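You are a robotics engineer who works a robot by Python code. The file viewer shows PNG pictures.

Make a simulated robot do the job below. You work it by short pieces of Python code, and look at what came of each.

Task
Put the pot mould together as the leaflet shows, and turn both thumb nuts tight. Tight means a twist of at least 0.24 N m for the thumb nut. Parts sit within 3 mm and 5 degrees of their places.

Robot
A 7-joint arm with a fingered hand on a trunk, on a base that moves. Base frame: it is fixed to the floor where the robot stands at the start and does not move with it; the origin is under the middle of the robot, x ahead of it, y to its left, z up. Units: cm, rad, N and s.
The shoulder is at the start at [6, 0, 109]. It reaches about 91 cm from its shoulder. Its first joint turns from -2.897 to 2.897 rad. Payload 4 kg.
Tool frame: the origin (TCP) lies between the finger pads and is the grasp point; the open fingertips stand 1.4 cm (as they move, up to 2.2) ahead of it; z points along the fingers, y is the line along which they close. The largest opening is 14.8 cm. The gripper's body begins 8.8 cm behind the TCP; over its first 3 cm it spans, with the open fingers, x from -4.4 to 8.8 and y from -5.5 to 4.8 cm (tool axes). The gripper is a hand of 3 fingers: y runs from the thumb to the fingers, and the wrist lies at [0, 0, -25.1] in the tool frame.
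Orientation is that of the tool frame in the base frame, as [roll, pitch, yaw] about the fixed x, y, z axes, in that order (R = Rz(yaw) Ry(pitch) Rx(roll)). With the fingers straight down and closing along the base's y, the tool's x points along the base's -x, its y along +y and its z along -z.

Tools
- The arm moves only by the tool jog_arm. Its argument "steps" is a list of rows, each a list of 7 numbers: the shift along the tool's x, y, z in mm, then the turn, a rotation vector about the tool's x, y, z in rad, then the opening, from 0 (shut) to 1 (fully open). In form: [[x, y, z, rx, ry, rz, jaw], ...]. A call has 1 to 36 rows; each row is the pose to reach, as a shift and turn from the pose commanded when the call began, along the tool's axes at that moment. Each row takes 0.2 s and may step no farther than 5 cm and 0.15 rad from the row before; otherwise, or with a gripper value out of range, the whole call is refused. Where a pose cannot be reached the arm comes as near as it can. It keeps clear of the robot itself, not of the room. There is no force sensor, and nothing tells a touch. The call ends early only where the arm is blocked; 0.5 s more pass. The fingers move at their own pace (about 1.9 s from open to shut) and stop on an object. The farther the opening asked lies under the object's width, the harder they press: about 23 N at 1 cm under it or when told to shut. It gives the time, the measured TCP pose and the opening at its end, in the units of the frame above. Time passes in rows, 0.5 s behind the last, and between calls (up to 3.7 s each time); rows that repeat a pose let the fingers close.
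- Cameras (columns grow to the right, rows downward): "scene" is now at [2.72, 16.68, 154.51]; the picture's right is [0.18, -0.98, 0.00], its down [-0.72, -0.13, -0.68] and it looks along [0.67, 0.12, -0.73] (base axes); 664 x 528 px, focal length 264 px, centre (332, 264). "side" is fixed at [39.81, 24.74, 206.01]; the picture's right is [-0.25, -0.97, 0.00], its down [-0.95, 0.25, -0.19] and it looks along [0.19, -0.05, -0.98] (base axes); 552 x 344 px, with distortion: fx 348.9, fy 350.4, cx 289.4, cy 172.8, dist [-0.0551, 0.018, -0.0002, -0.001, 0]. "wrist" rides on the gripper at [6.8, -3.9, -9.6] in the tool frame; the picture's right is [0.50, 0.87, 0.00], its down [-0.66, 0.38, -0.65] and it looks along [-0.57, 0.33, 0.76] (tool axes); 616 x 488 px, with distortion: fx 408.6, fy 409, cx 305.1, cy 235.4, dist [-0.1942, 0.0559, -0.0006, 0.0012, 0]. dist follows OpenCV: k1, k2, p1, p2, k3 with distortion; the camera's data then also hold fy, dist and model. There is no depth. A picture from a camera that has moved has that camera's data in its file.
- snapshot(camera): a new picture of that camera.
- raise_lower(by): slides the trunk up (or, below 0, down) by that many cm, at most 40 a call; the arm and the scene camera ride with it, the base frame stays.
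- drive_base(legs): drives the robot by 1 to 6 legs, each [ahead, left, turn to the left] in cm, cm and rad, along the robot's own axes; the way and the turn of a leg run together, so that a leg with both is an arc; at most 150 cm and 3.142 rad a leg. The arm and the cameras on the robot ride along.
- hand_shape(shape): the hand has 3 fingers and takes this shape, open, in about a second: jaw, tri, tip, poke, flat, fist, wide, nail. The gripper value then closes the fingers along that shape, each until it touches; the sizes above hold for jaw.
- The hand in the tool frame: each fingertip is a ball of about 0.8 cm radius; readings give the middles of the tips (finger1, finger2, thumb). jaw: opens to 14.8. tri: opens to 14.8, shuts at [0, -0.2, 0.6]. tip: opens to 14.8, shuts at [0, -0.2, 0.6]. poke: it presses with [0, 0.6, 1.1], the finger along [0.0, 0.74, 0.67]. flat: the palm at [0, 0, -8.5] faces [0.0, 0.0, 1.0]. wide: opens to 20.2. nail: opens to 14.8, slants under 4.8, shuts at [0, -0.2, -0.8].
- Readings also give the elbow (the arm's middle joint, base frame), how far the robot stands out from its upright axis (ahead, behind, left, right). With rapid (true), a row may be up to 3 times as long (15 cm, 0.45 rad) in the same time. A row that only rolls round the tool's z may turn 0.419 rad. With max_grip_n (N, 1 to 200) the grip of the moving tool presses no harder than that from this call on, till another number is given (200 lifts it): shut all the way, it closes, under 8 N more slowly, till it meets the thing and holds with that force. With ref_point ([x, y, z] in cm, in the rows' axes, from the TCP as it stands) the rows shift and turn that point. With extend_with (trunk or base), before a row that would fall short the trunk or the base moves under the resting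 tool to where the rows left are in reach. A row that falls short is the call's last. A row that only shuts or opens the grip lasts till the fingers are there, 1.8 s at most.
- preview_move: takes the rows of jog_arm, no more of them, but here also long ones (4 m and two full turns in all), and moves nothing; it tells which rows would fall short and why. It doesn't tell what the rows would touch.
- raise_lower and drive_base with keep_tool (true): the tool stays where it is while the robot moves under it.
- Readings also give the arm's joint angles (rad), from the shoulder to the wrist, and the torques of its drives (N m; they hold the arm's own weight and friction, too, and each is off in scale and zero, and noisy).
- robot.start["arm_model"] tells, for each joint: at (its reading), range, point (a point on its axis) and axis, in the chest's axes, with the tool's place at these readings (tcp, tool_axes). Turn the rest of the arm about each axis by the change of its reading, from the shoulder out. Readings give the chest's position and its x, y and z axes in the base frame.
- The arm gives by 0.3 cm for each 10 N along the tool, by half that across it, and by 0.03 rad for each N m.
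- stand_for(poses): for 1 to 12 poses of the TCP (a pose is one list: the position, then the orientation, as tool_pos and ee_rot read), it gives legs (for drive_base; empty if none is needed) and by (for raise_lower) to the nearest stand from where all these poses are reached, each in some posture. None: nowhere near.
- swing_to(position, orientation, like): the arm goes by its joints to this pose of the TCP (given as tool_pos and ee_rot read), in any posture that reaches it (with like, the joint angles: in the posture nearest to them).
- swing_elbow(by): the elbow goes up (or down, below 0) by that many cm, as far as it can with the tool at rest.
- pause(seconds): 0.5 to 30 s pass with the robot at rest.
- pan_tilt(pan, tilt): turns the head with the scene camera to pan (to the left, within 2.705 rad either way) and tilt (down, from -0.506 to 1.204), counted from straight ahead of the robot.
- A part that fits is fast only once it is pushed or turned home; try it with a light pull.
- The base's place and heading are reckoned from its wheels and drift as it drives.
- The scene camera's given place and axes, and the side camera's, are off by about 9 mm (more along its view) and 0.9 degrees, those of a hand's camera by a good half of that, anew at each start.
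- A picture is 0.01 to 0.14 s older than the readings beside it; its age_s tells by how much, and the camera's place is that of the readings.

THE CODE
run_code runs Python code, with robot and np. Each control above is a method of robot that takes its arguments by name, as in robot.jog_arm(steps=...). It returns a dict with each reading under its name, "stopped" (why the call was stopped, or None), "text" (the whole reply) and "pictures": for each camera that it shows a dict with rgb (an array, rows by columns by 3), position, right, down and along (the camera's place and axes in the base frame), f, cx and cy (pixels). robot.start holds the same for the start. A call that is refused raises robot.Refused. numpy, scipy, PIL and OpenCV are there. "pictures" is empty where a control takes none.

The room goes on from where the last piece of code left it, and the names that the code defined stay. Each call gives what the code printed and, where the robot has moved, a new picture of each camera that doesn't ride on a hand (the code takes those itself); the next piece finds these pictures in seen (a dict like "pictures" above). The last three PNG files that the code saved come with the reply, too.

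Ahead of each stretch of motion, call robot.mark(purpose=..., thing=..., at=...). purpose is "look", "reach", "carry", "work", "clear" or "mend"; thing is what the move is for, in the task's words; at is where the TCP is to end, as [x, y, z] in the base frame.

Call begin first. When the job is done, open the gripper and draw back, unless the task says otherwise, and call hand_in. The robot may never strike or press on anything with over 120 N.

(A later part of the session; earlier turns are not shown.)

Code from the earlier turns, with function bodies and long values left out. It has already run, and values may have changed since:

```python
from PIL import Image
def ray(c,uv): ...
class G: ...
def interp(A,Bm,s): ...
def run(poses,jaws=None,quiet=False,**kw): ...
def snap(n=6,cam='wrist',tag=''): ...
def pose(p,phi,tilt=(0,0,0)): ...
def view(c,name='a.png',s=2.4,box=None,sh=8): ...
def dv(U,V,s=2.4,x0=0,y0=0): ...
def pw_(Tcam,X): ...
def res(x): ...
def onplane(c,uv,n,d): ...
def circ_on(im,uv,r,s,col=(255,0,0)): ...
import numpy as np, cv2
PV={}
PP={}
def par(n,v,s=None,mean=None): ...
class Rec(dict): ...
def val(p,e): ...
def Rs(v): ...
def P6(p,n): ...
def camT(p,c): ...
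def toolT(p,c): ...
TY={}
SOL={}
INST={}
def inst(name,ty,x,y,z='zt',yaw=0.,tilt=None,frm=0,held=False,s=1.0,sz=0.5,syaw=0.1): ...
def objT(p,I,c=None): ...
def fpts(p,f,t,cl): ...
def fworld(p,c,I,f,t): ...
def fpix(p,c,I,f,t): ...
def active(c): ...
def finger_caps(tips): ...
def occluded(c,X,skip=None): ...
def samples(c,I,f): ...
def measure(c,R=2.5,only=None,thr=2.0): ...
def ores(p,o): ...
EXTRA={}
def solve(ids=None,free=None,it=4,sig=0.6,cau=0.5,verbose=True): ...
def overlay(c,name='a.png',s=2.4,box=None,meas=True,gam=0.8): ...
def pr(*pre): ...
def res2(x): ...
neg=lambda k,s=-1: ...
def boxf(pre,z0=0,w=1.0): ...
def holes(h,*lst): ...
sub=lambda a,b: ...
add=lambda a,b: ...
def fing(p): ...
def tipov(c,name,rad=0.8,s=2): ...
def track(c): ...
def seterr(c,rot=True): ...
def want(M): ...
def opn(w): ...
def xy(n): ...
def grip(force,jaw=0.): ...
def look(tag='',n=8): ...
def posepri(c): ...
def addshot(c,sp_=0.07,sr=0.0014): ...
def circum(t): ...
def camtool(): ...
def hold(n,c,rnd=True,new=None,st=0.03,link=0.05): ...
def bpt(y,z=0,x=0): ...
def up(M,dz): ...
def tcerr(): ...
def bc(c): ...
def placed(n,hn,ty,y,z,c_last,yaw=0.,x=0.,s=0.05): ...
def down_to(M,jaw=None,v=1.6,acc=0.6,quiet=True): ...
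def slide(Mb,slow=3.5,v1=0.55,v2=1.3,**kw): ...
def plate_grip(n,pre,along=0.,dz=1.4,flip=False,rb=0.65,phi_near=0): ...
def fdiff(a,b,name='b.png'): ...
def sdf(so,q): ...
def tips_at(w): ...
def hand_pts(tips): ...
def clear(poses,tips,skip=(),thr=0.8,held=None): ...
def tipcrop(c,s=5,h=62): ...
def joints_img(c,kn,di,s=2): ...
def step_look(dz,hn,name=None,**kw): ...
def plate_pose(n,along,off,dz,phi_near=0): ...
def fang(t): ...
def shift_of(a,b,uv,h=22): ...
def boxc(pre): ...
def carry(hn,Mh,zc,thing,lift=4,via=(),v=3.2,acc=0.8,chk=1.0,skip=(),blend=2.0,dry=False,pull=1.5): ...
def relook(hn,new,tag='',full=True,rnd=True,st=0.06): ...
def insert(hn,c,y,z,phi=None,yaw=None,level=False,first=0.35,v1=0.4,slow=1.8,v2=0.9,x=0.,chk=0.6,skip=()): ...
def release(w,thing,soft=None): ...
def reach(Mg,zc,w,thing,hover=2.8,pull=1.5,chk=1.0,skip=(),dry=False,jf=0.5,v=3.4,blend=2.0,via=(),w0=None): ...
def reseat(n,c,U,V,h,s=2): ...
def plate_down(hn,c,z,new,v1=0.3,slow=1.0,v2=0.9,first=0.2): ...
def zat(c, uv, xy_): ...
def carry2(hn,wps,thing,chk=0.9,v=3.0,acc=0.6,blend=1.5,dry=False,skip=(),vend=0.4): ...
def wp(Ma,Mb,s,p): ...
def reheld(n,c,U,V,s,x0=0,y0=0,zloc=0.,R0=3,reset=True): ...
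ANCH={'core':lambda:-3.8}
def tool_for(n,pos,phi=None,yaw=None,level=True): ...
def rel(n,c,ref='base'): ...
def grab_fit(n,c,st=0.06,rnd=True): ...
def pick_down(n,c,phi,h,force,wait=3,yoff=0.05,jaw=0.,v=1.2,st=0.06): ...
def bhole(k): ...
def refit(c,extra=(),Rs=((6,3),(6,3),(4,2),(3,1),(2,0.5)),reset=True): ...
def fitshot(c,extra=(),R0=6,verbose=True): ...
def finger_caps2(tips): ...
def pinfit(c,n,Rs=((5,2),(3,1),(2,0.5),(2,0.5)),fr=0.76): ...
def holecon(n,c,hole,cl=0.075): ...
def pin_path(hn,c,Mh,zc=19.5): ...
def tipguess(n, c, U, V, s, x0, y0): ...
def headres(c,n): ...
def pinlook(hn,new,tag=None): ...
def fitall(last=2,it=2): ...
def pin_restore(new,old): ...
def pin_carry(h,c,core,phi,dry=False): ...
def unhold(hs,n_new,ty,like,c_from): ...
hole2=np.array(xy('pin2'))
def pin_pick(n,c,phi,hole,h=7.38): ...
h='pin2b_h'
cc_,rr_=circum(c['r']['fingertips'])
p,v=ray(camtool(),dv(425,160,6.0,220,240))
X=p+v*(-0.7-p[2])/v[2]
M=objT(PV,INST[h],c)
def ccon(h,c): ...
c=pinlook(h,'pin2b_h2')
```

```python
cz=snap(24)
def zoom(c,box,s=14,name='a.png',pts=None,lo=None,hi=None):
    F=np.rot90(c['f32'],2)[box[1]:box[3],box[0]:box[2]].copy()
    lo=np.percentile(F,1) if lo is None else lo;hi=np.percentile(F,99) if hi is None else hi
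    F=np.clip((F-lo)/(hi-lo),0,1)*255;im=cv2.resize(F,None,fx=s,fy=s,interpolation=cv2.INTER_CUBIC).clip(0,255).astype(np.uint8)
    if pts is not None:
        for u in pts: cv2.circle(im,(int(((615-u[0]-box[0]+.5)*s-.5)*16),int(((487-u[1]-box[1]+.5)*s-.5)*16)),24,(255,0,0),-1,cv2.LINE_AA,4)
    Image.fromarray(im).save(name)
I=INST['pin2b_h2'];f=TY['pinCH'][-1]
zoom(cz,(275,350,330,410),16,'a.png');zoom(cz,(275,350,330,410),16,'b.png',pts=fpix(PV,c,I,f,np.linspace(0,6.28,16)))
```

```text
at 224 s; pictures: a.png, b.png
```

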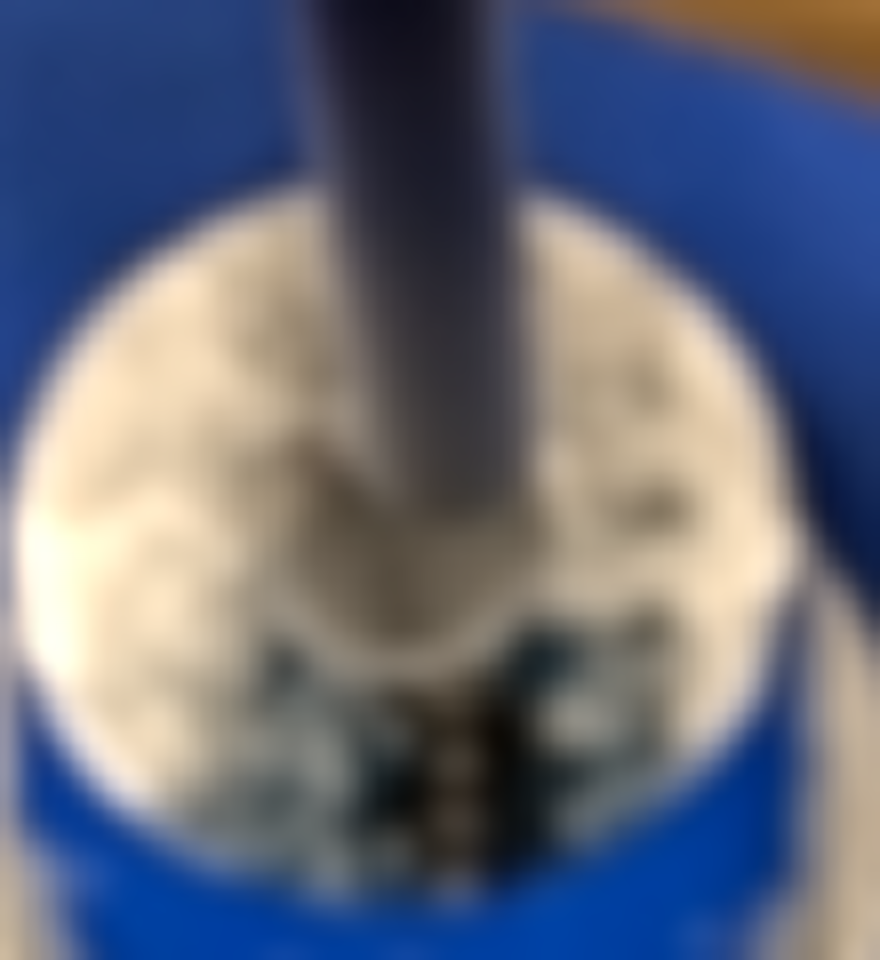

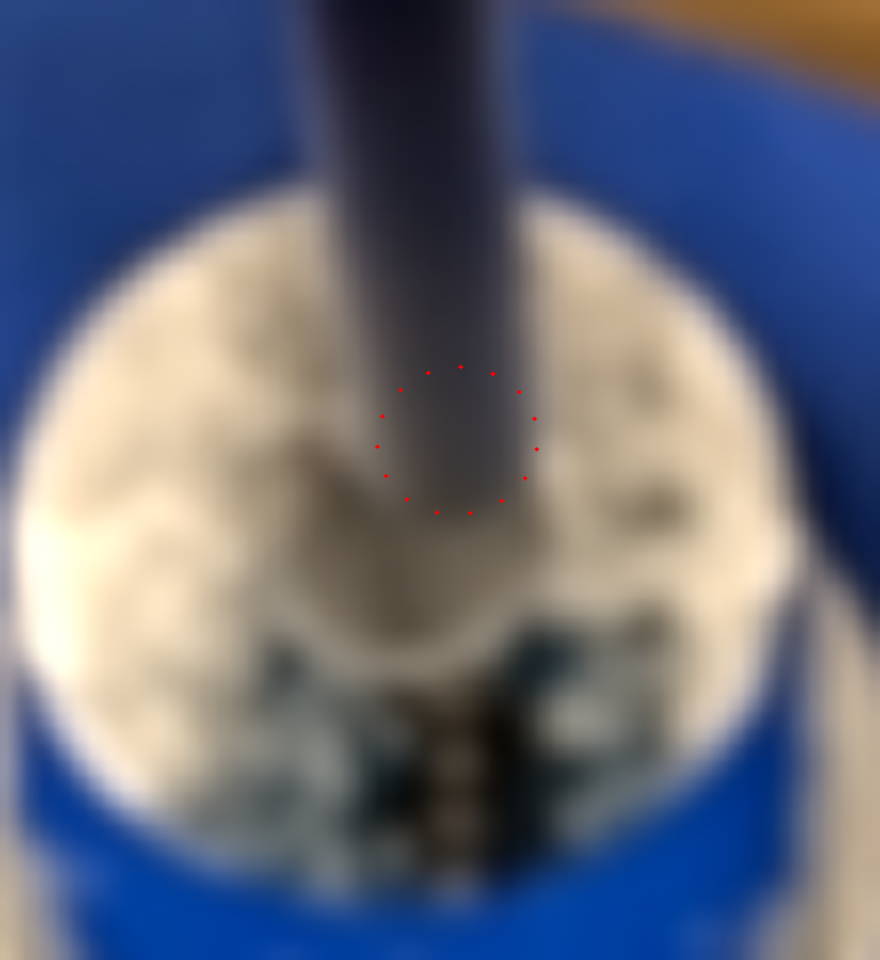

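```python
cm=(PV['coreL.x'],PV['coreL.y'])
seterr(c);Mb=want(tool_for('pin2b_h2',bpt(cm[1],9.57+0.35+7.15,cm[0]),phi=-8,level=True))
Ma=Mb.copy();Ma[2,3]=G.Tc[2,3]-0.3
run([Ma,Mb])
c=pinlook('pin2b_h2','pin2b_h3');print(cm)
I=INST['pin2b_h3'];zoom(c,(275,350,330,410),16,'a.png',pts=fpix(PV,c,I,f,np.linspace(0,6.28,16)))
```

```text
t 225.4 pos [ 83.09  15.04 102.26] err [0.11 0.16 0.24] [ 0.002 -0.    -0.   ] w 1.13 tips [[0.77, 0.38, 0.3], [-0.53, 0.4, 0.31], [0.04, -1.0, 0.41]] stop None
pin2b_h3. x=-0.088(27) y=-0.054(21) z=0.954(35) a=0.069(100) tx=-0.043(3) ty=-0.004(4)
100 pin2b_h3 tool [ 83.07  14.96 102.16] -Tc [0.08 0.07 0.14] [ 0.1 -0.5  0.1] -Tm [-0.03 -0.09 -0.1 ]
pin2b_h3 in base [-0.024  4.452 17.094] anchor [-0.068  4.411  9.944] rot [-0.006  0.006] yaw -0.056
(np.float64(-0.047628221856636906), np.float64(4.469933463861324))
at 225 s; pictures: scene, side, a.png
```

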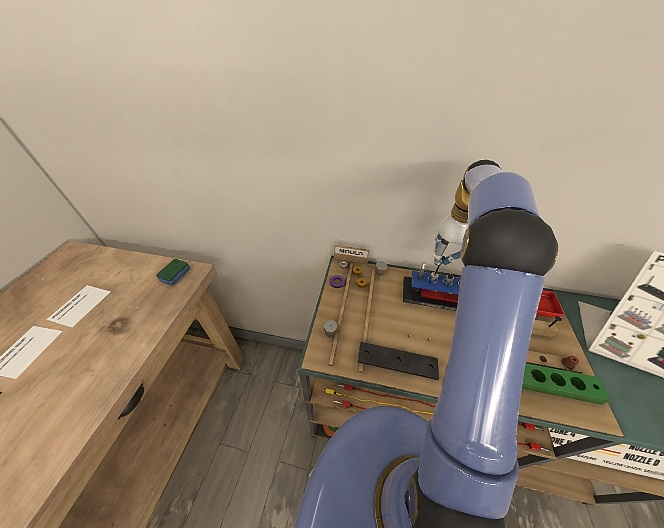

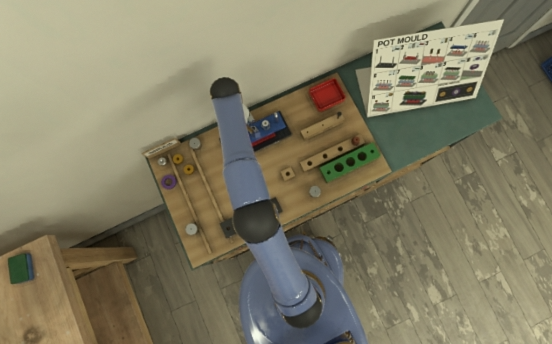

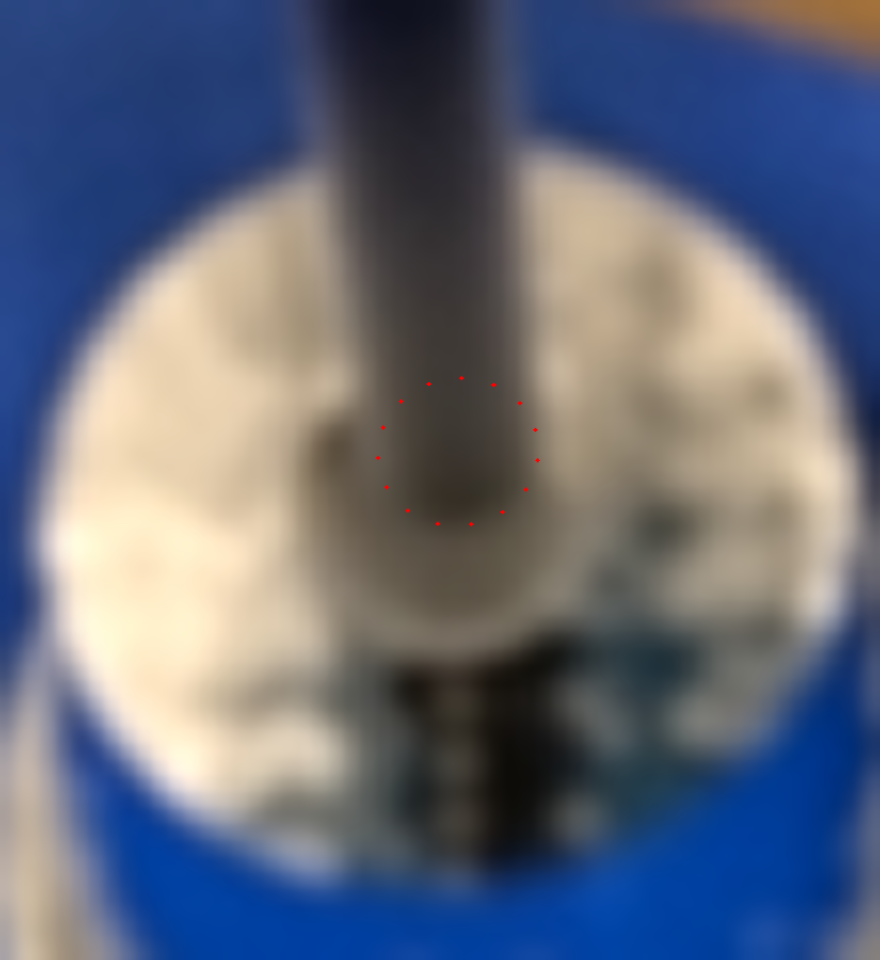

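```python
insert('pin2b_h3',c,cm[1],11.9,-8,x=cm[0],level=True,v1=0.28,slow=1.0,v2=1.0,first=0.15,chk=0.3)
c=look('pin2 down');c['skip']={'pin2b_h3'};fitshot(c);track(c);rel('pin2b_h3',c);print(G.last['joint torques']);overlay(c,'a.png',s=5.0,box=(190,220,400,420),meas=False)
```

```text
clear {'f1tip-coreL': '0.18@91%', 'f2tip-coreL': '0.16@91%', 'thtip-coreL': '0.01@91%'}
 t 228.2 pos [82.93 14.9  96.8 ] err [-0.03 -0.   -0.03] [-0.004 -0.002  0.001] w 1.12 tips [[0.77, 0.38, 0.3], [-0.53, 0.4, 0.31], [0.04, -1.0, 0.41]] stop None
101 pin2 down tool [83.01 15.   96.93] -Tc [0.05 0.09 0.1 ] [-3.3 -3.4  1. ] -Tm [0.08 0.1  0.13]
pin2b_h3 in base [-0.087  4.494 11.869] anchor [-0.066  4.471  4.719] rot [-0.003 -0.003] yaw -0.0556
[-0.29, -12.3, -0.83, -8.39, -0.08, -0.19, -0.07]
at 228 s; pictures: scene, side, a.png
```

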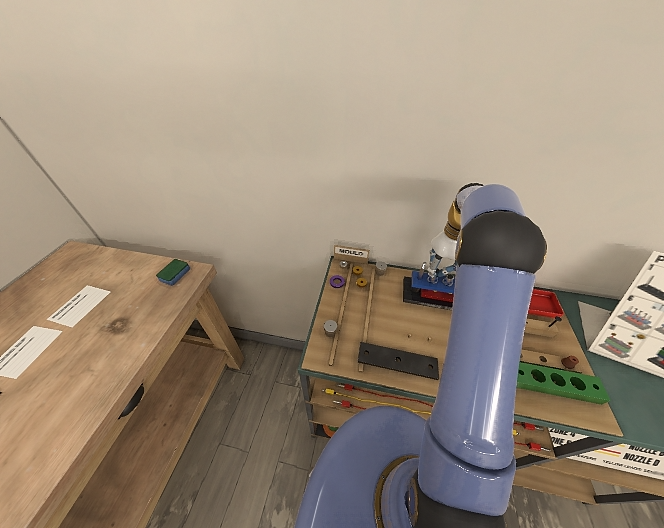

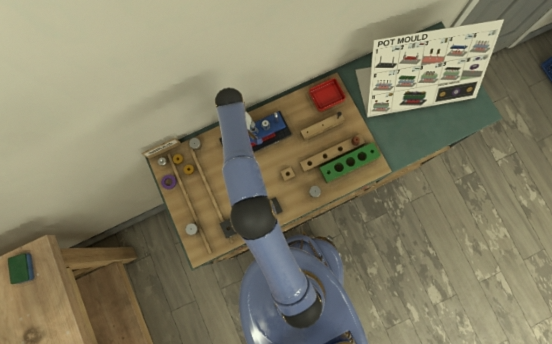

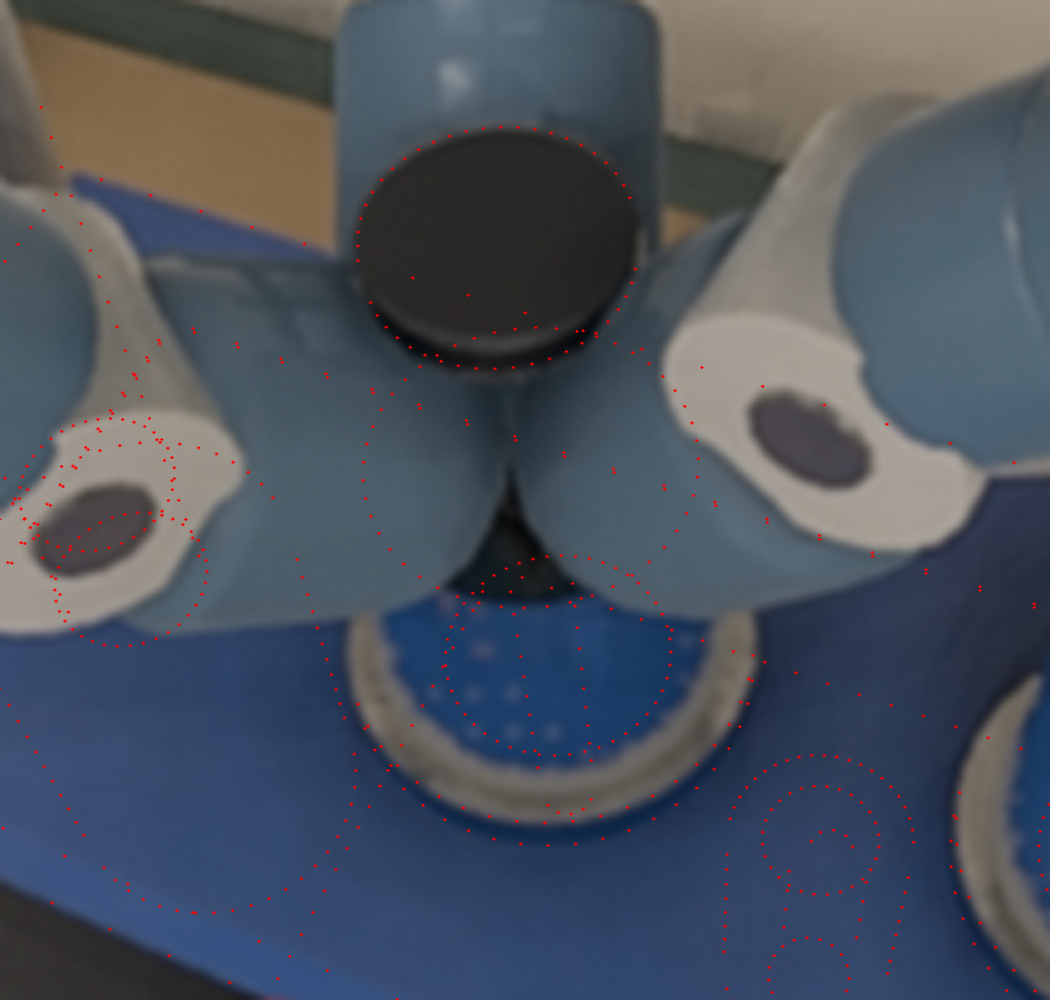

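```python
release(2.7,'ejector pin')
placed('pinL','pin2b_h3','pinP',cm[1],9.88,c,x=cm[0],s=0.06)
c=look('pinL released');c['skip']={'pinL'};fitshot(c);c['skip']=set();track(c);overlay(c,'a.png',s=5.0,box=(190,220,400,420),meas=False)
tcerr();Mg=want(pose([*xy('pin3'),PV['zt']+7.4],-52))
reach(Mg,PV['zt']+17,2.7,'ejector pin',hover=2.5,jf=0,chk=0.6,dry=True)
```

```text
102 pinL released tool [83.01 15.   96.91] -Tc [0.04 0.1  0.08] [-3.8 -3.2  0.9] -Tm [0.08 0.11 0.1 ]
clear {'f1tip-coreL': '0.44@0%', 'f2tip-coreL': '0.44@0%', 'thtip-coreL': '0.32@0%', 'thtip-pinL': '0.57@0%'}
clear {'f1tip-pin3': '0.55@98%', 'f2tip-pin3': '0.57@98%'}
at 230 s; pictures: scene, side, a.png
```

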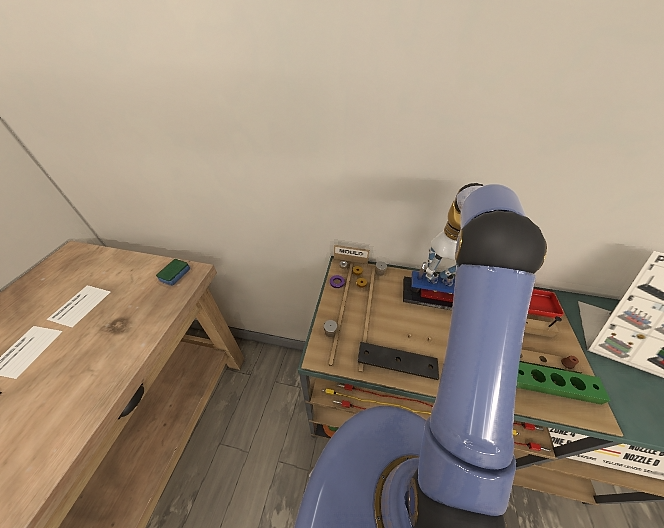

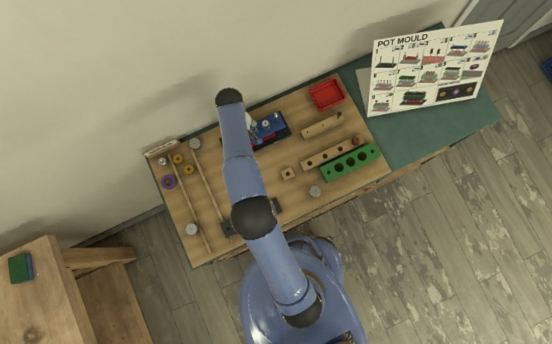

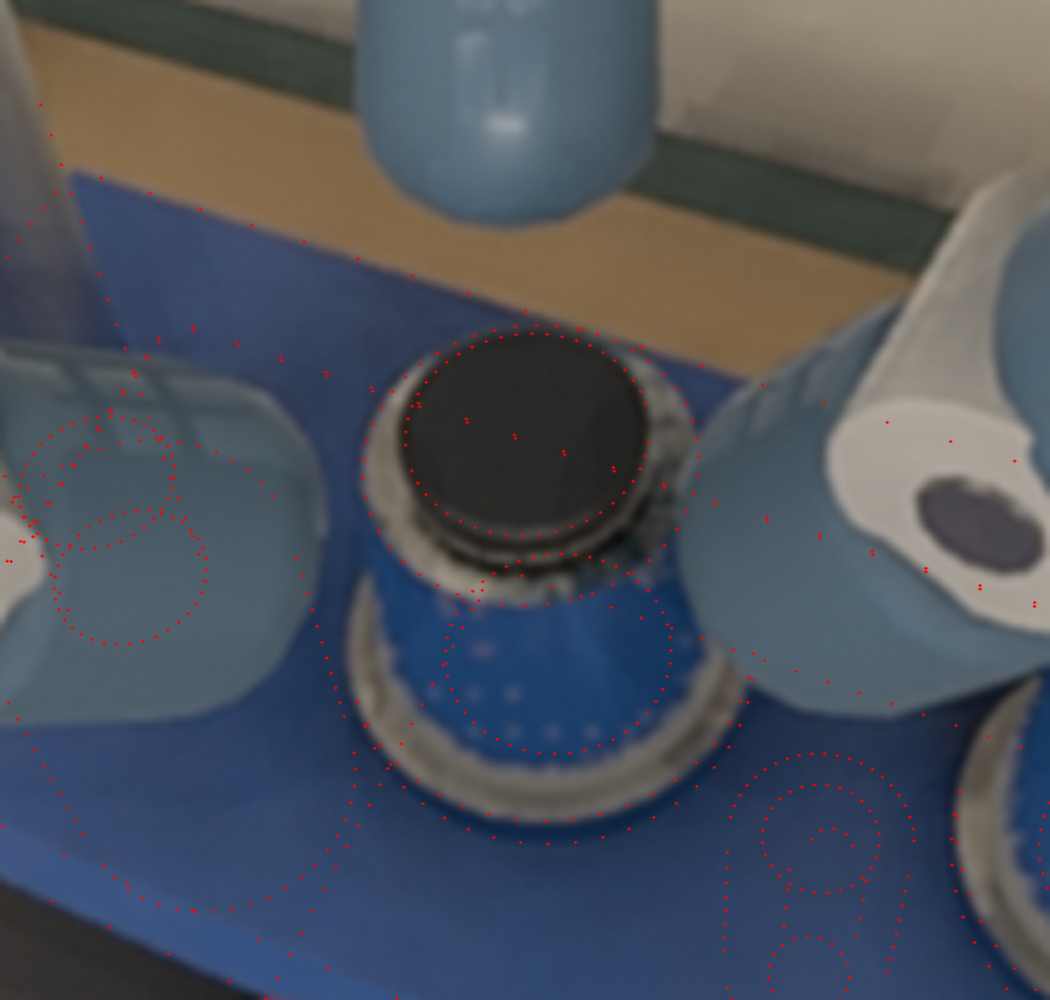

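```python
Mg=want(pose([*xy('pin3'),PV['zt']+6.7],-52))
reach(Mg,PV['zt']+17,2.7,'ejector pin',hover=3.2,jf=0,chk=0.25)
c=look('pin3 hover');fitshot(c,['pin3']);fitall(1,2);pr('pin3.');track(c);overlay(c,'a.png',s=2.0,meas=True)
```

```text
clear {}
clear {}
 t 233.4 pos [ 75.46 -18.37  95.95] err [0.   0.15 0.08] [-0.    -0.001 -0.002] w 2.68 tips [[1.88, 1.08, 0.54], [-1.8, 1.1, 0.65], [-0.07, -2.03, 0.63]] stop None
fit n 31420 median 0.23 px >1px 0.07
pin3. x=75.508(16) y=-18.475(13) a=-0.092(49) tx=0.001(3) ty=0.002(4)
103 pin3 hover tool [ 75.41 -18.32  95.87] -Tc [-0.05  0.2  -0.  ] [-0.7 -0.5 -0.3] -Tm [-0.05  0.05 -0.08]
at 233 s; pictures: scene, side, a.png
```

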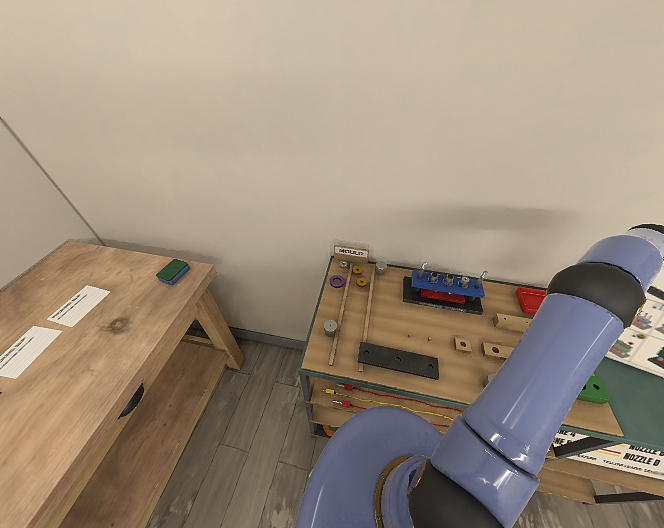

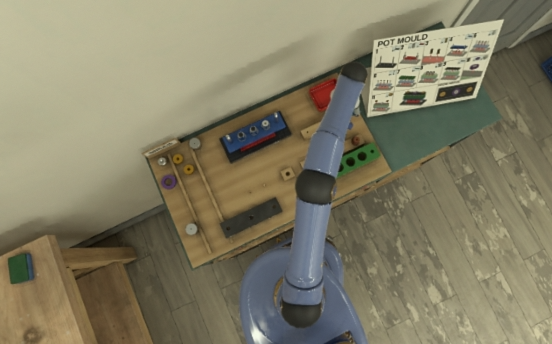

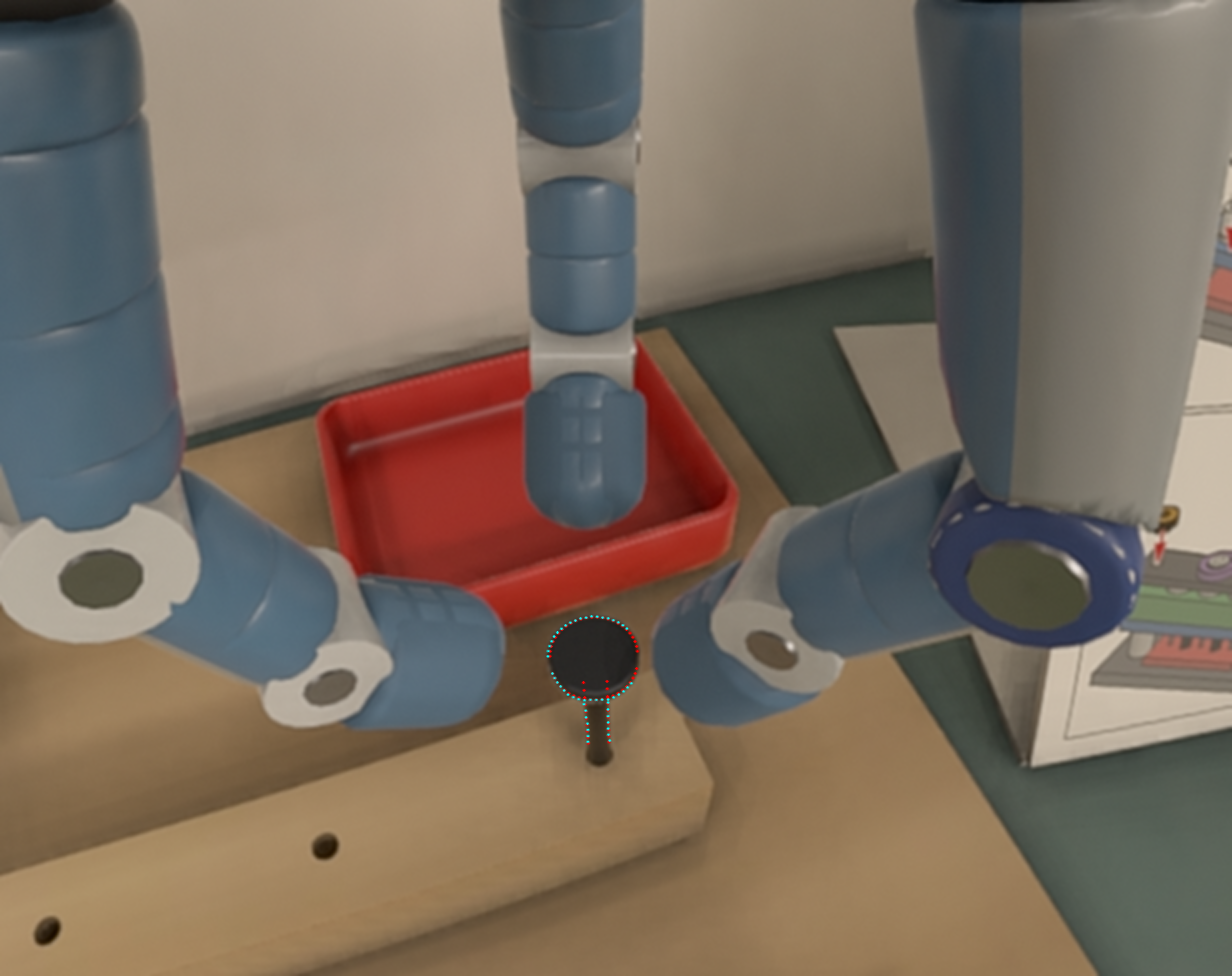

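```python
hole3=np.array(xy('pin3'))
c=pick_down('pin3',c,-52,6.7,7,wait=5,yoff=-0.05,st=0.03);track(c);h='pin3_h'
for k in('lk'+h,'cc'+h): EXTRA.pop(k,None)
INST[h]['ty']='pinC'
for k in('.x','.y','.z'): PV[h+k]=PV['pin2b_h'+k];PP[h+k]=(PV[h+k],0.3)
for k in('.tx','.ty'): PV[h+k]=0;PP[h+k]=(0,0.05)
ccon(h,c);EXTRA['hc'+h]=lambda p,h=h,c=c:((objT(p,INST[h],c)@[0,0,-4.7,1])[:2]-hole3)/0.05
pinfit(c,h,Rs=((8,3),(5,2),(3,1),(2,0.5)));print(headres(c,h));overlay(c,'a.png',s=6.0,box=(220,230,370,390),meas=True)
M=objT(PV,INST[h],c);print(M[:3,3]-[*hole3,PV['zt']],M[:3,2])
pin_carry(h,c,'coreR',-52,dry=True)
```

```text
t 236.6 pos [ 75.69 -18.55  92.7 ] err [ 0.09  0.09 -0.01] [-0.    -0.001 -0.002] w 0.27 tips [[0.97, 0.52, 0.43], [-0.64, 0.27, 0.62], [0.0, -0.71, 0.48]] stop None
pin3_h. x=-0.204(57) y=0.123(57) z=0.417(67) a=0.817(100) tx=-0.001(30) ty=0.002(30)
104 pin3 grip tool [ 75.61 -18.52  92.76] -Tc [0.02 0.12 0.06] [ 0.2 -0.6 -1. ] -Tm [-0.07  0.03  0.06]
pin3_h. x=-0.235(40) y=0.217(37) z=0.834(59) a=0.817(98) tx=-0.052(11) ty=-0.021(11)
[(0, 15, np.float64(0.01)), (1, 7, np.float64(2.15)), (2, 6, np.float64(0.44))]
[0.131 0.271 7.591] [0.028 0.049 0.998]
clear {'HELD-base4': '0.70@80%', 'HELD-rack': '0.24@0%'}
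at 237 s; pictures: scene, side, a.png
```

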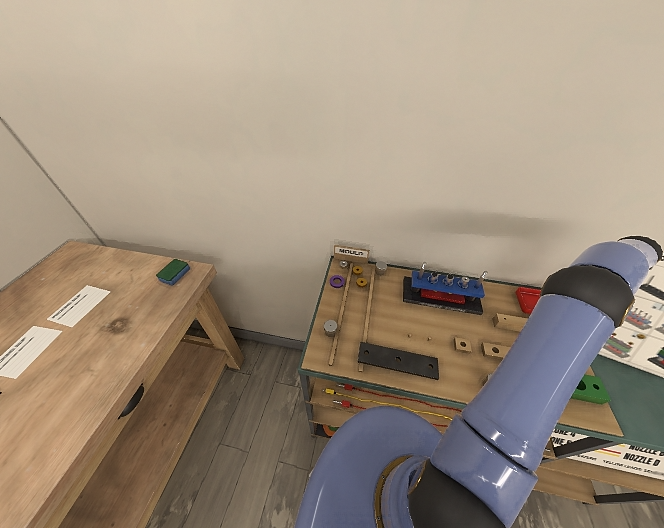

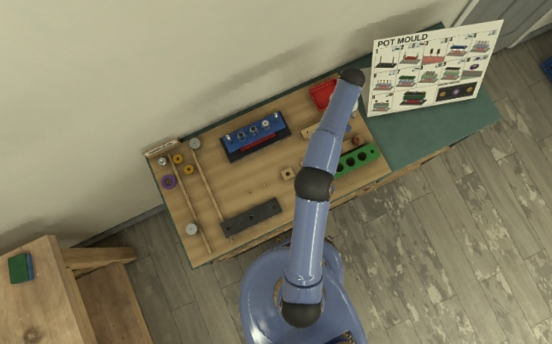

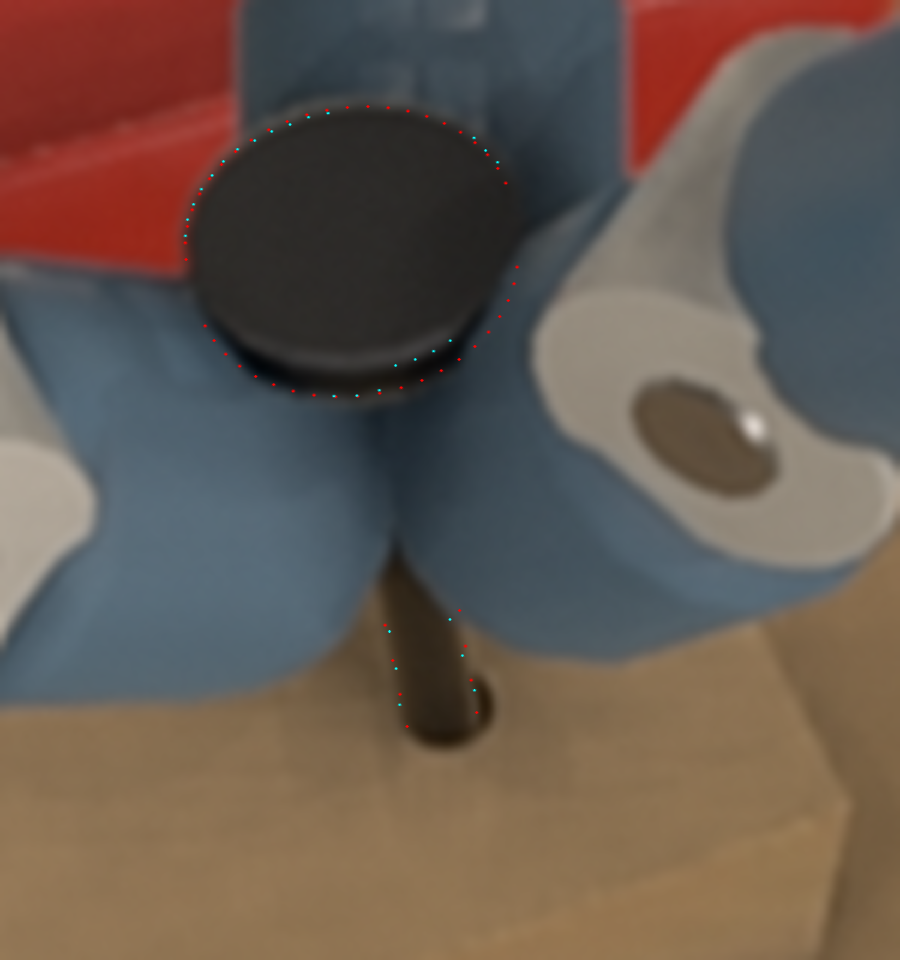

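```python
tcerr();cm=(PV['coreR.x'],PV['coreR.y'])
Mh=want(tool_for(h,bpt(cm[1],9.58+1.0+7.15,cm[0]),phi=-52,level=True))
ax=objT(PV,INST[h],c)[:3,2];M0=G.Tc.copy();M0[:3,3]+=ax*6.5
M1=interp(G.Tc,Mh,0.2);M1[2,3]=PV['zt']+18.5;Mv=interp(G.Tc,Mh,0.85);Mv[0,3]-=2.6;Mv[2,3]=PV['zt']+20;M2=Mh.copy();M2[0,3]-=0.4;M2[2,3]=PV['zt']+20
wps=[M0,M1,Mv,M2,up(Mh,1.2),Mh];carry2(h,wps,'ejector pin',dry=True,acc=0.5,chk=1.6)
```

```text
clear {'HELD-rack': '0.21@0%', 'HELD-coreR': '1.01@98%'}
at 237 s; pictures: none, as the robot has not moved
```

```python
carry2(h,wps,'ejector pin',acc=0.5,chk=0.1)
INST[h]['ty']='pinCH';c=pinlook(h,'pin3_h2');INST[h]['ty']='pinC';print(cm,headres(c,'pin3_h2'))
overlay(c,'a.png',s=5.0,box=(190,220,400,440),meas=True);view(c,'b.png',5.0,box=(190,220,400,440))
```

```text
clear {}
 t 240.8 pos [ 82.98   5.63 102.89] err [0.09 0.09 0.05] [ 0.001 -0.002 -0.005] w 0.18 tips [[0.91, 0.48, 0.52], [-0.62, 0.38, 0.56], [0.0, -0.71, 0.48]] stop None
pin3_h2. x=-0.226(28) y=0.320(21) z=0.838(37) a=0.816(100) tx=-0.113(14) ty=-0.008(15)
105 pin3_h2 tool [ 82.98   5.64 102.88] -Tc [0.08 0.1  0.04] [ 0.2 -3.7 -3.3] -Tm [-0.01  0.01 -0.01]
pin3_h2 in base [ 0.193 -4.448 17.734] anchor [-0.178 -4.645 10.596] rot [-0.028  0.052] yaw -0.0807
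(np.float64(0.06954525487937221), np.float64(-4.546025561686641)) [(0, 16, np.float64(0.09)), (1, 12, np.float64(0.21)), (2, 20, np.float64(0.03))]
at 241 s; pictures: scene, side, a.png, b.png
```

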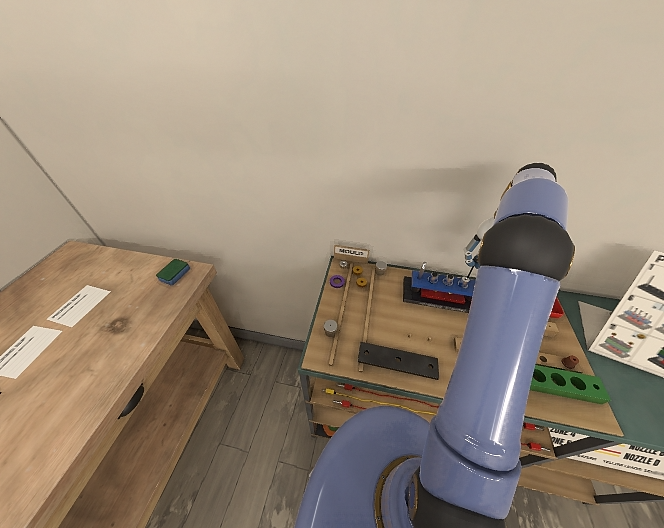

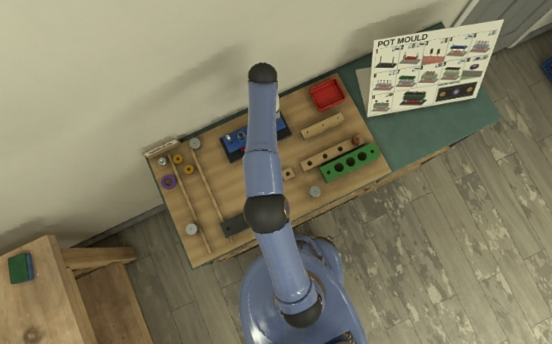

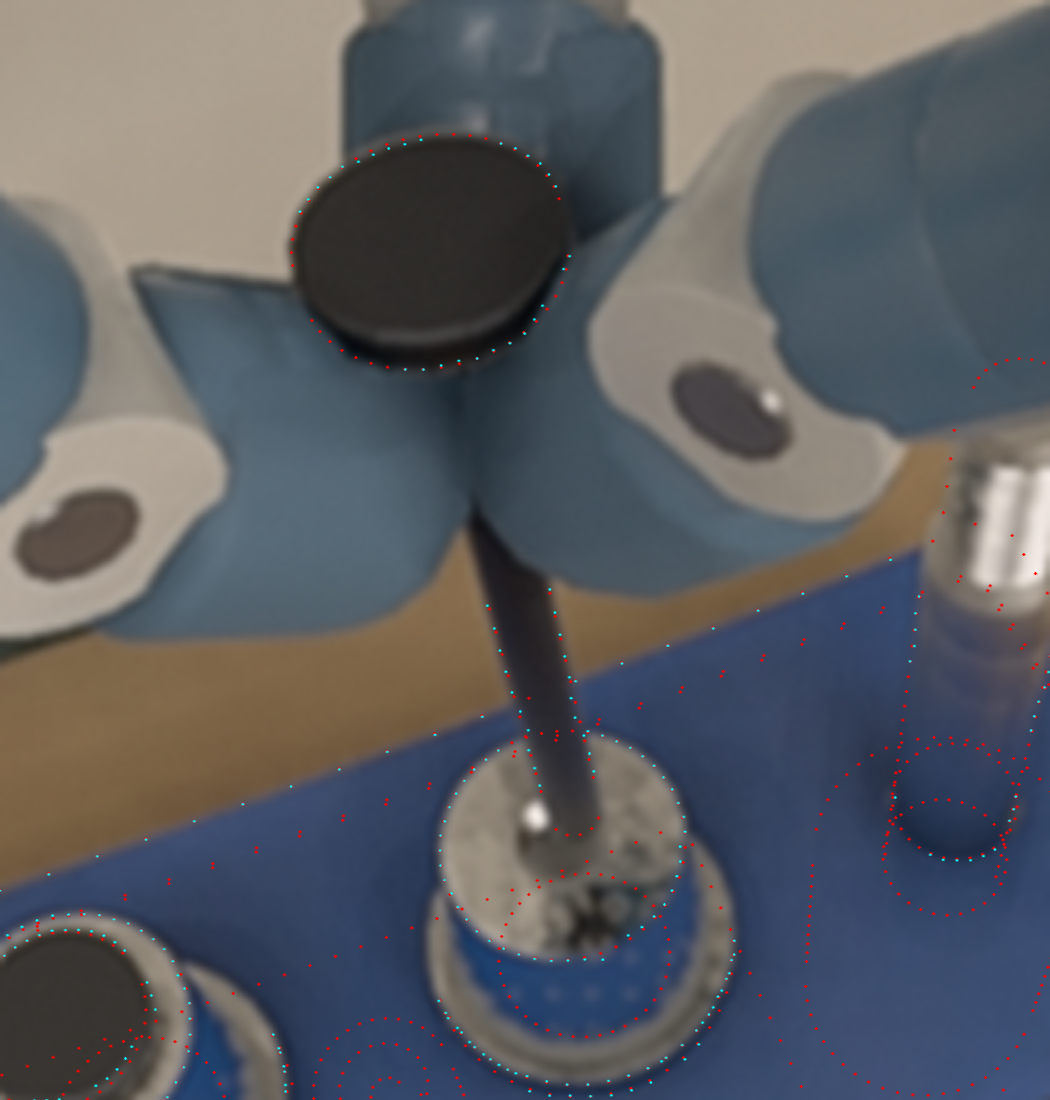

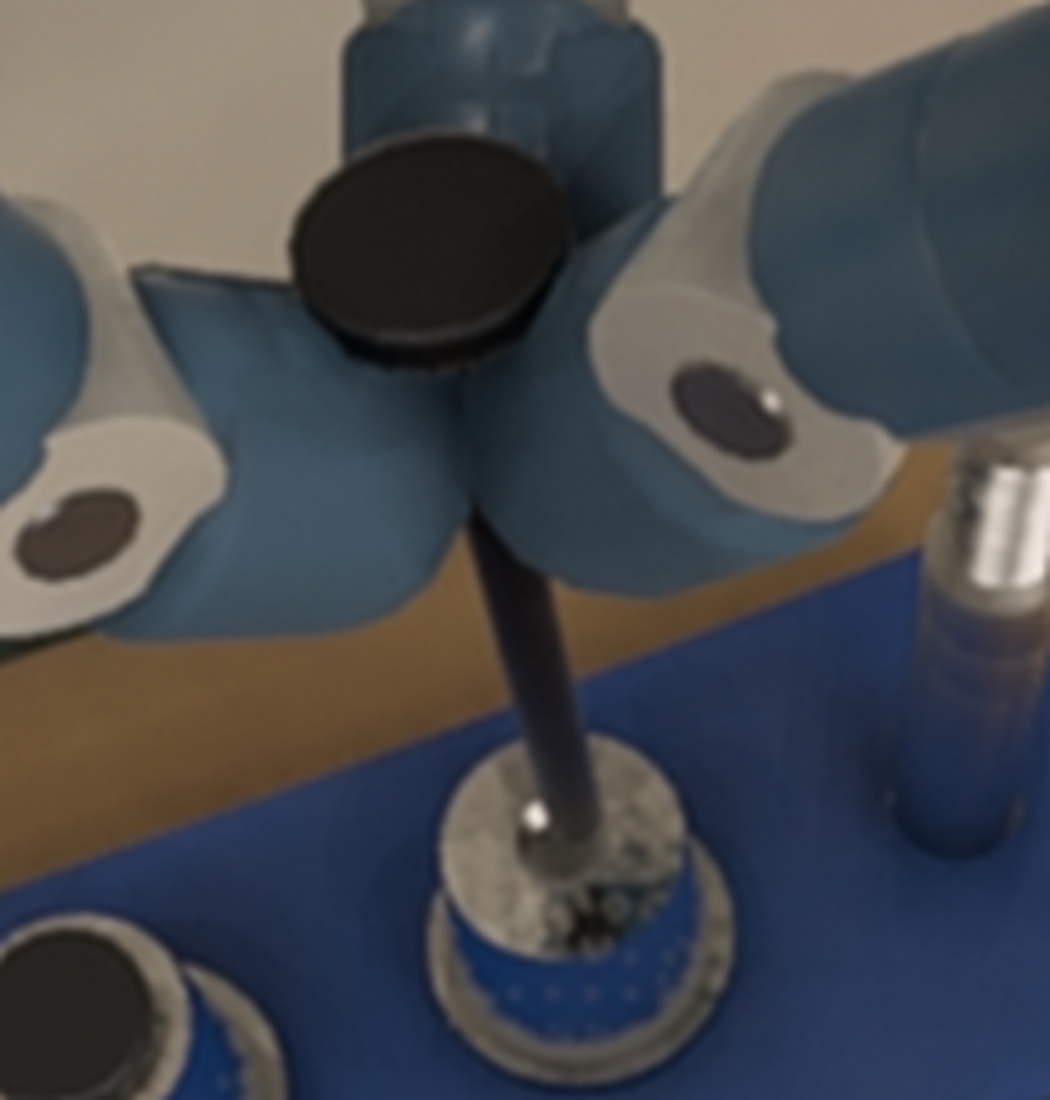

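```python
cz=snap(24);I=INST['pin3_h2']
zoom(cz,(275,355,330,415),16,'a.png',pts=fpix(PV,c,I,f,np.linspace(0,6.28,16)));zoom(cz,(290,370,320,400),30,'b.png')
```

```text
at 241 s; pictures: a.png, b.png
```

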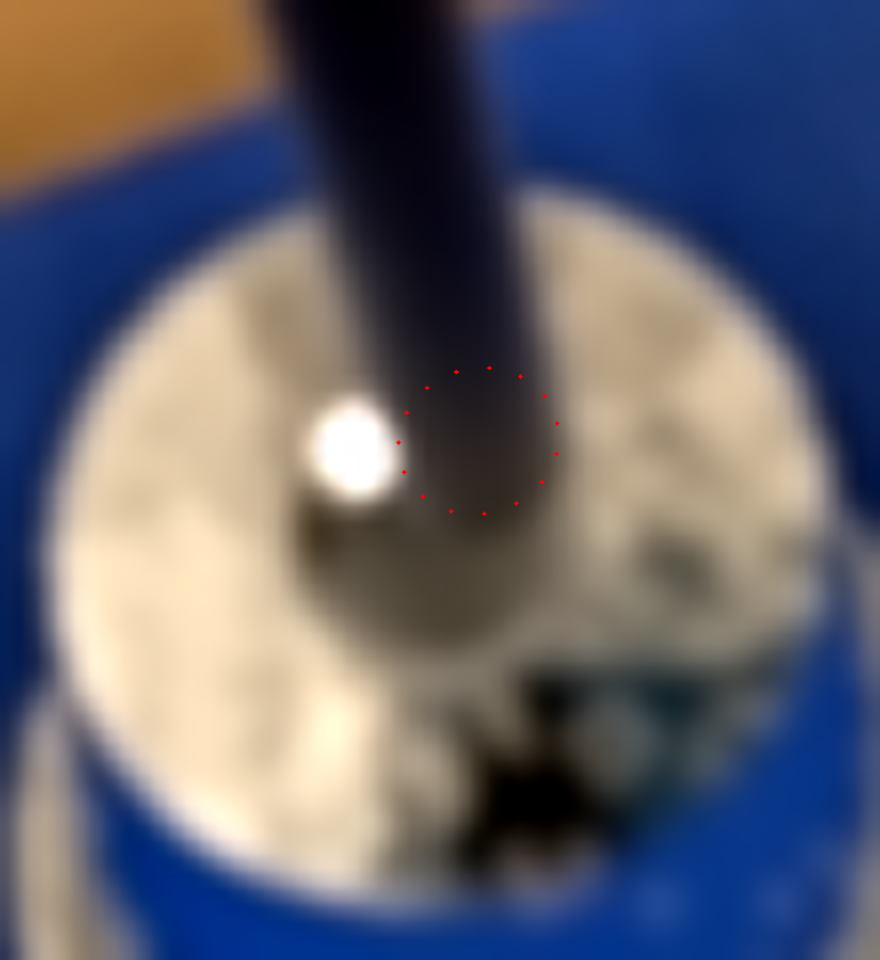

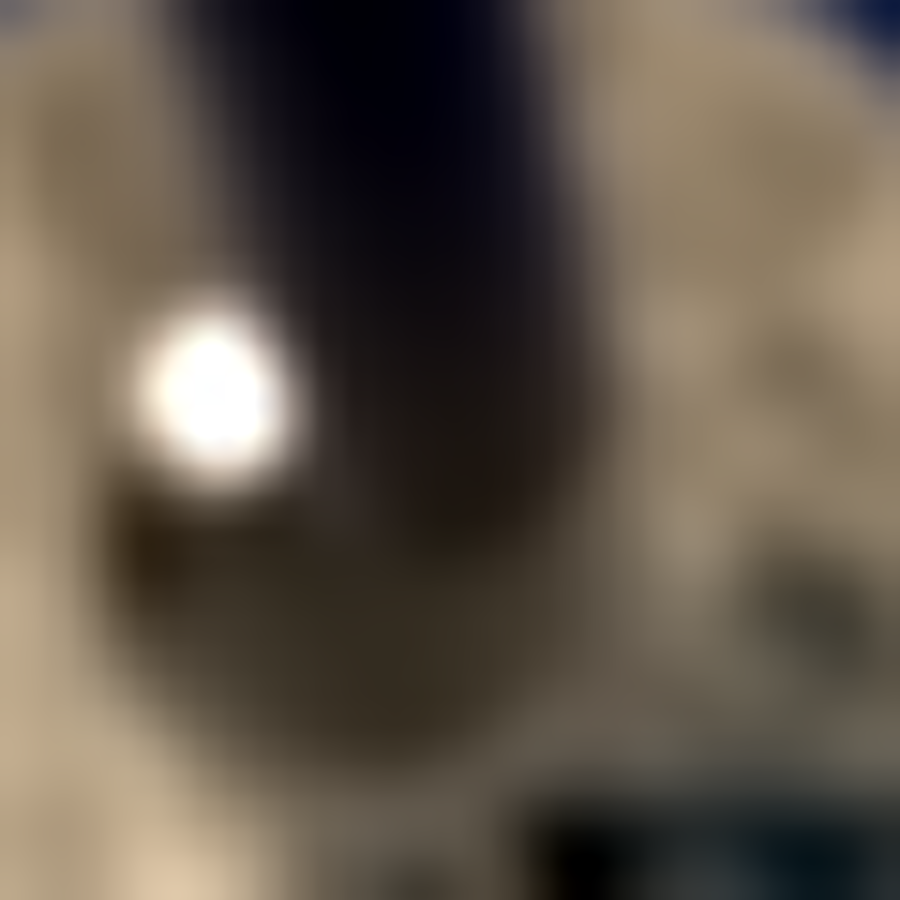

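```python
def tipcon(n,c,u):
    I=INST[n]
    def fn(p):
        X=(objT(p,I,c)@[0,0,-p['pn_L']+0.02,1])[:3];return (pw_(camT(p,c),X[None])[0]-u)/0.4
    EXTRA['tip'+n]=fn;pinfit(c,n,Rs=((2,0.5),(2,0.5)));rel(n,c)
tipcon('pin3_h2',c,dv(486,474,16,275,355))
seterr(c);Mb=want(tool_for('pin3_h2',bpt(cm[1],9.57+0.35+7.15,cm[0]),phi=-52,level=True))
Ma=Mb.copy();Ma[2,3]=G.Tc[2,3]-0.3
print(Mb);clear([Mb,up(Mb,-5.2)],G.last['fingertips'],thr=1.0);clear([up(Mb,-5.2),up(Mb,-5.1)],tips_at(2.7),thr=1.0)
```

```text
pin3_h2. x=-0.225(28) y=0.323(21) z=0.839(35) a=0.816(100) tx=-0.122(3) ty=0.001(3)
pin3_h2 in base [ 0.196 -4.446 17.734] anchor [-0.266 -4.629 10.602] rot [-0.026  0.065] yaw -0.0803
[[ -0.618   0.781   0.093  82.823]
 [  0.786   0.614   0.074   5.459]
 [  0.001   0.119  -0.993 102.163]
 [  0.      0.      0.      1.   ]]
clear {'f1tip-coreR': '0.13@91%', 'f1-coreR': '0.70@91%', 'f2tip-coreR': '0.08@91%', 'f2-coreR': '0.67@91%', 'thtip-coreR': '0.03@91%', 'th-coreR': '0.56@91%'}
clear {'f1tip-coreR': '0.32@0%', 'f1-coreR': '0.98@0%', 'f2tip-coreR': '0.64@0%', 'thtip-coreR': '0.58@0%'}
at 241 s; pictures: none, as the robot has not moved
```

```python
Mm=interp(G.Tc,Mb,0.55);Mm[2,3]=G.Tc[2,3]-0.15;Ma[2,3]=G.Tc[2,3]-0.4
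run([Mm,Ma,Mb])
c=pinlook('pin3_h2','pin3_h3');print(cm,headres(c,'pin3_h3'))
I=INST['pin3_h3'];zoom(c,(275,355,330,415),16,'a.png',pts=fpix(PV,c,I,f,np.linspace(0,6.28,16)))
```

```text
t 241.8 pos [ 82.82   5.63 102.43] err [-0.    0.17  0.27] [0.005 0.001 0.003] w 0.13 tips [[0.91, 0.48, 0.52], [-0.62, 0.38, 0.56], [0.0, -0.71, 0.48]] stop None
pin3_h3. x=-0.229(27) y=0.306(21) z=0.839(35) a=0.812(100) tx=-0.109(4) ty=0.001(4)
107 pin3_h3 tool [ 82.86   5.62 102.27] -Tc [0.03 0.16 0.1 ] [ 2.1 -0.3  3.2] -Tm [ 0.04 -0.01 -0.16]
pin3_h3 in base [ 0.008 -4.496 17.132] anchor [ 0.057 -4.428  9.983] rot [ 0.01  -0.007] yaw -0.0747
(np.float64(0.06954525487937221), np.float64(-4.546025561686641)) [(0, 16, np.float64(0.08)), (1, 12, np.float64(0.13)), (2, 20, np.float64(0.09)), (3, 5, np.float64(0.61))]
at 242 s; pictures: scene, side, a.png
```

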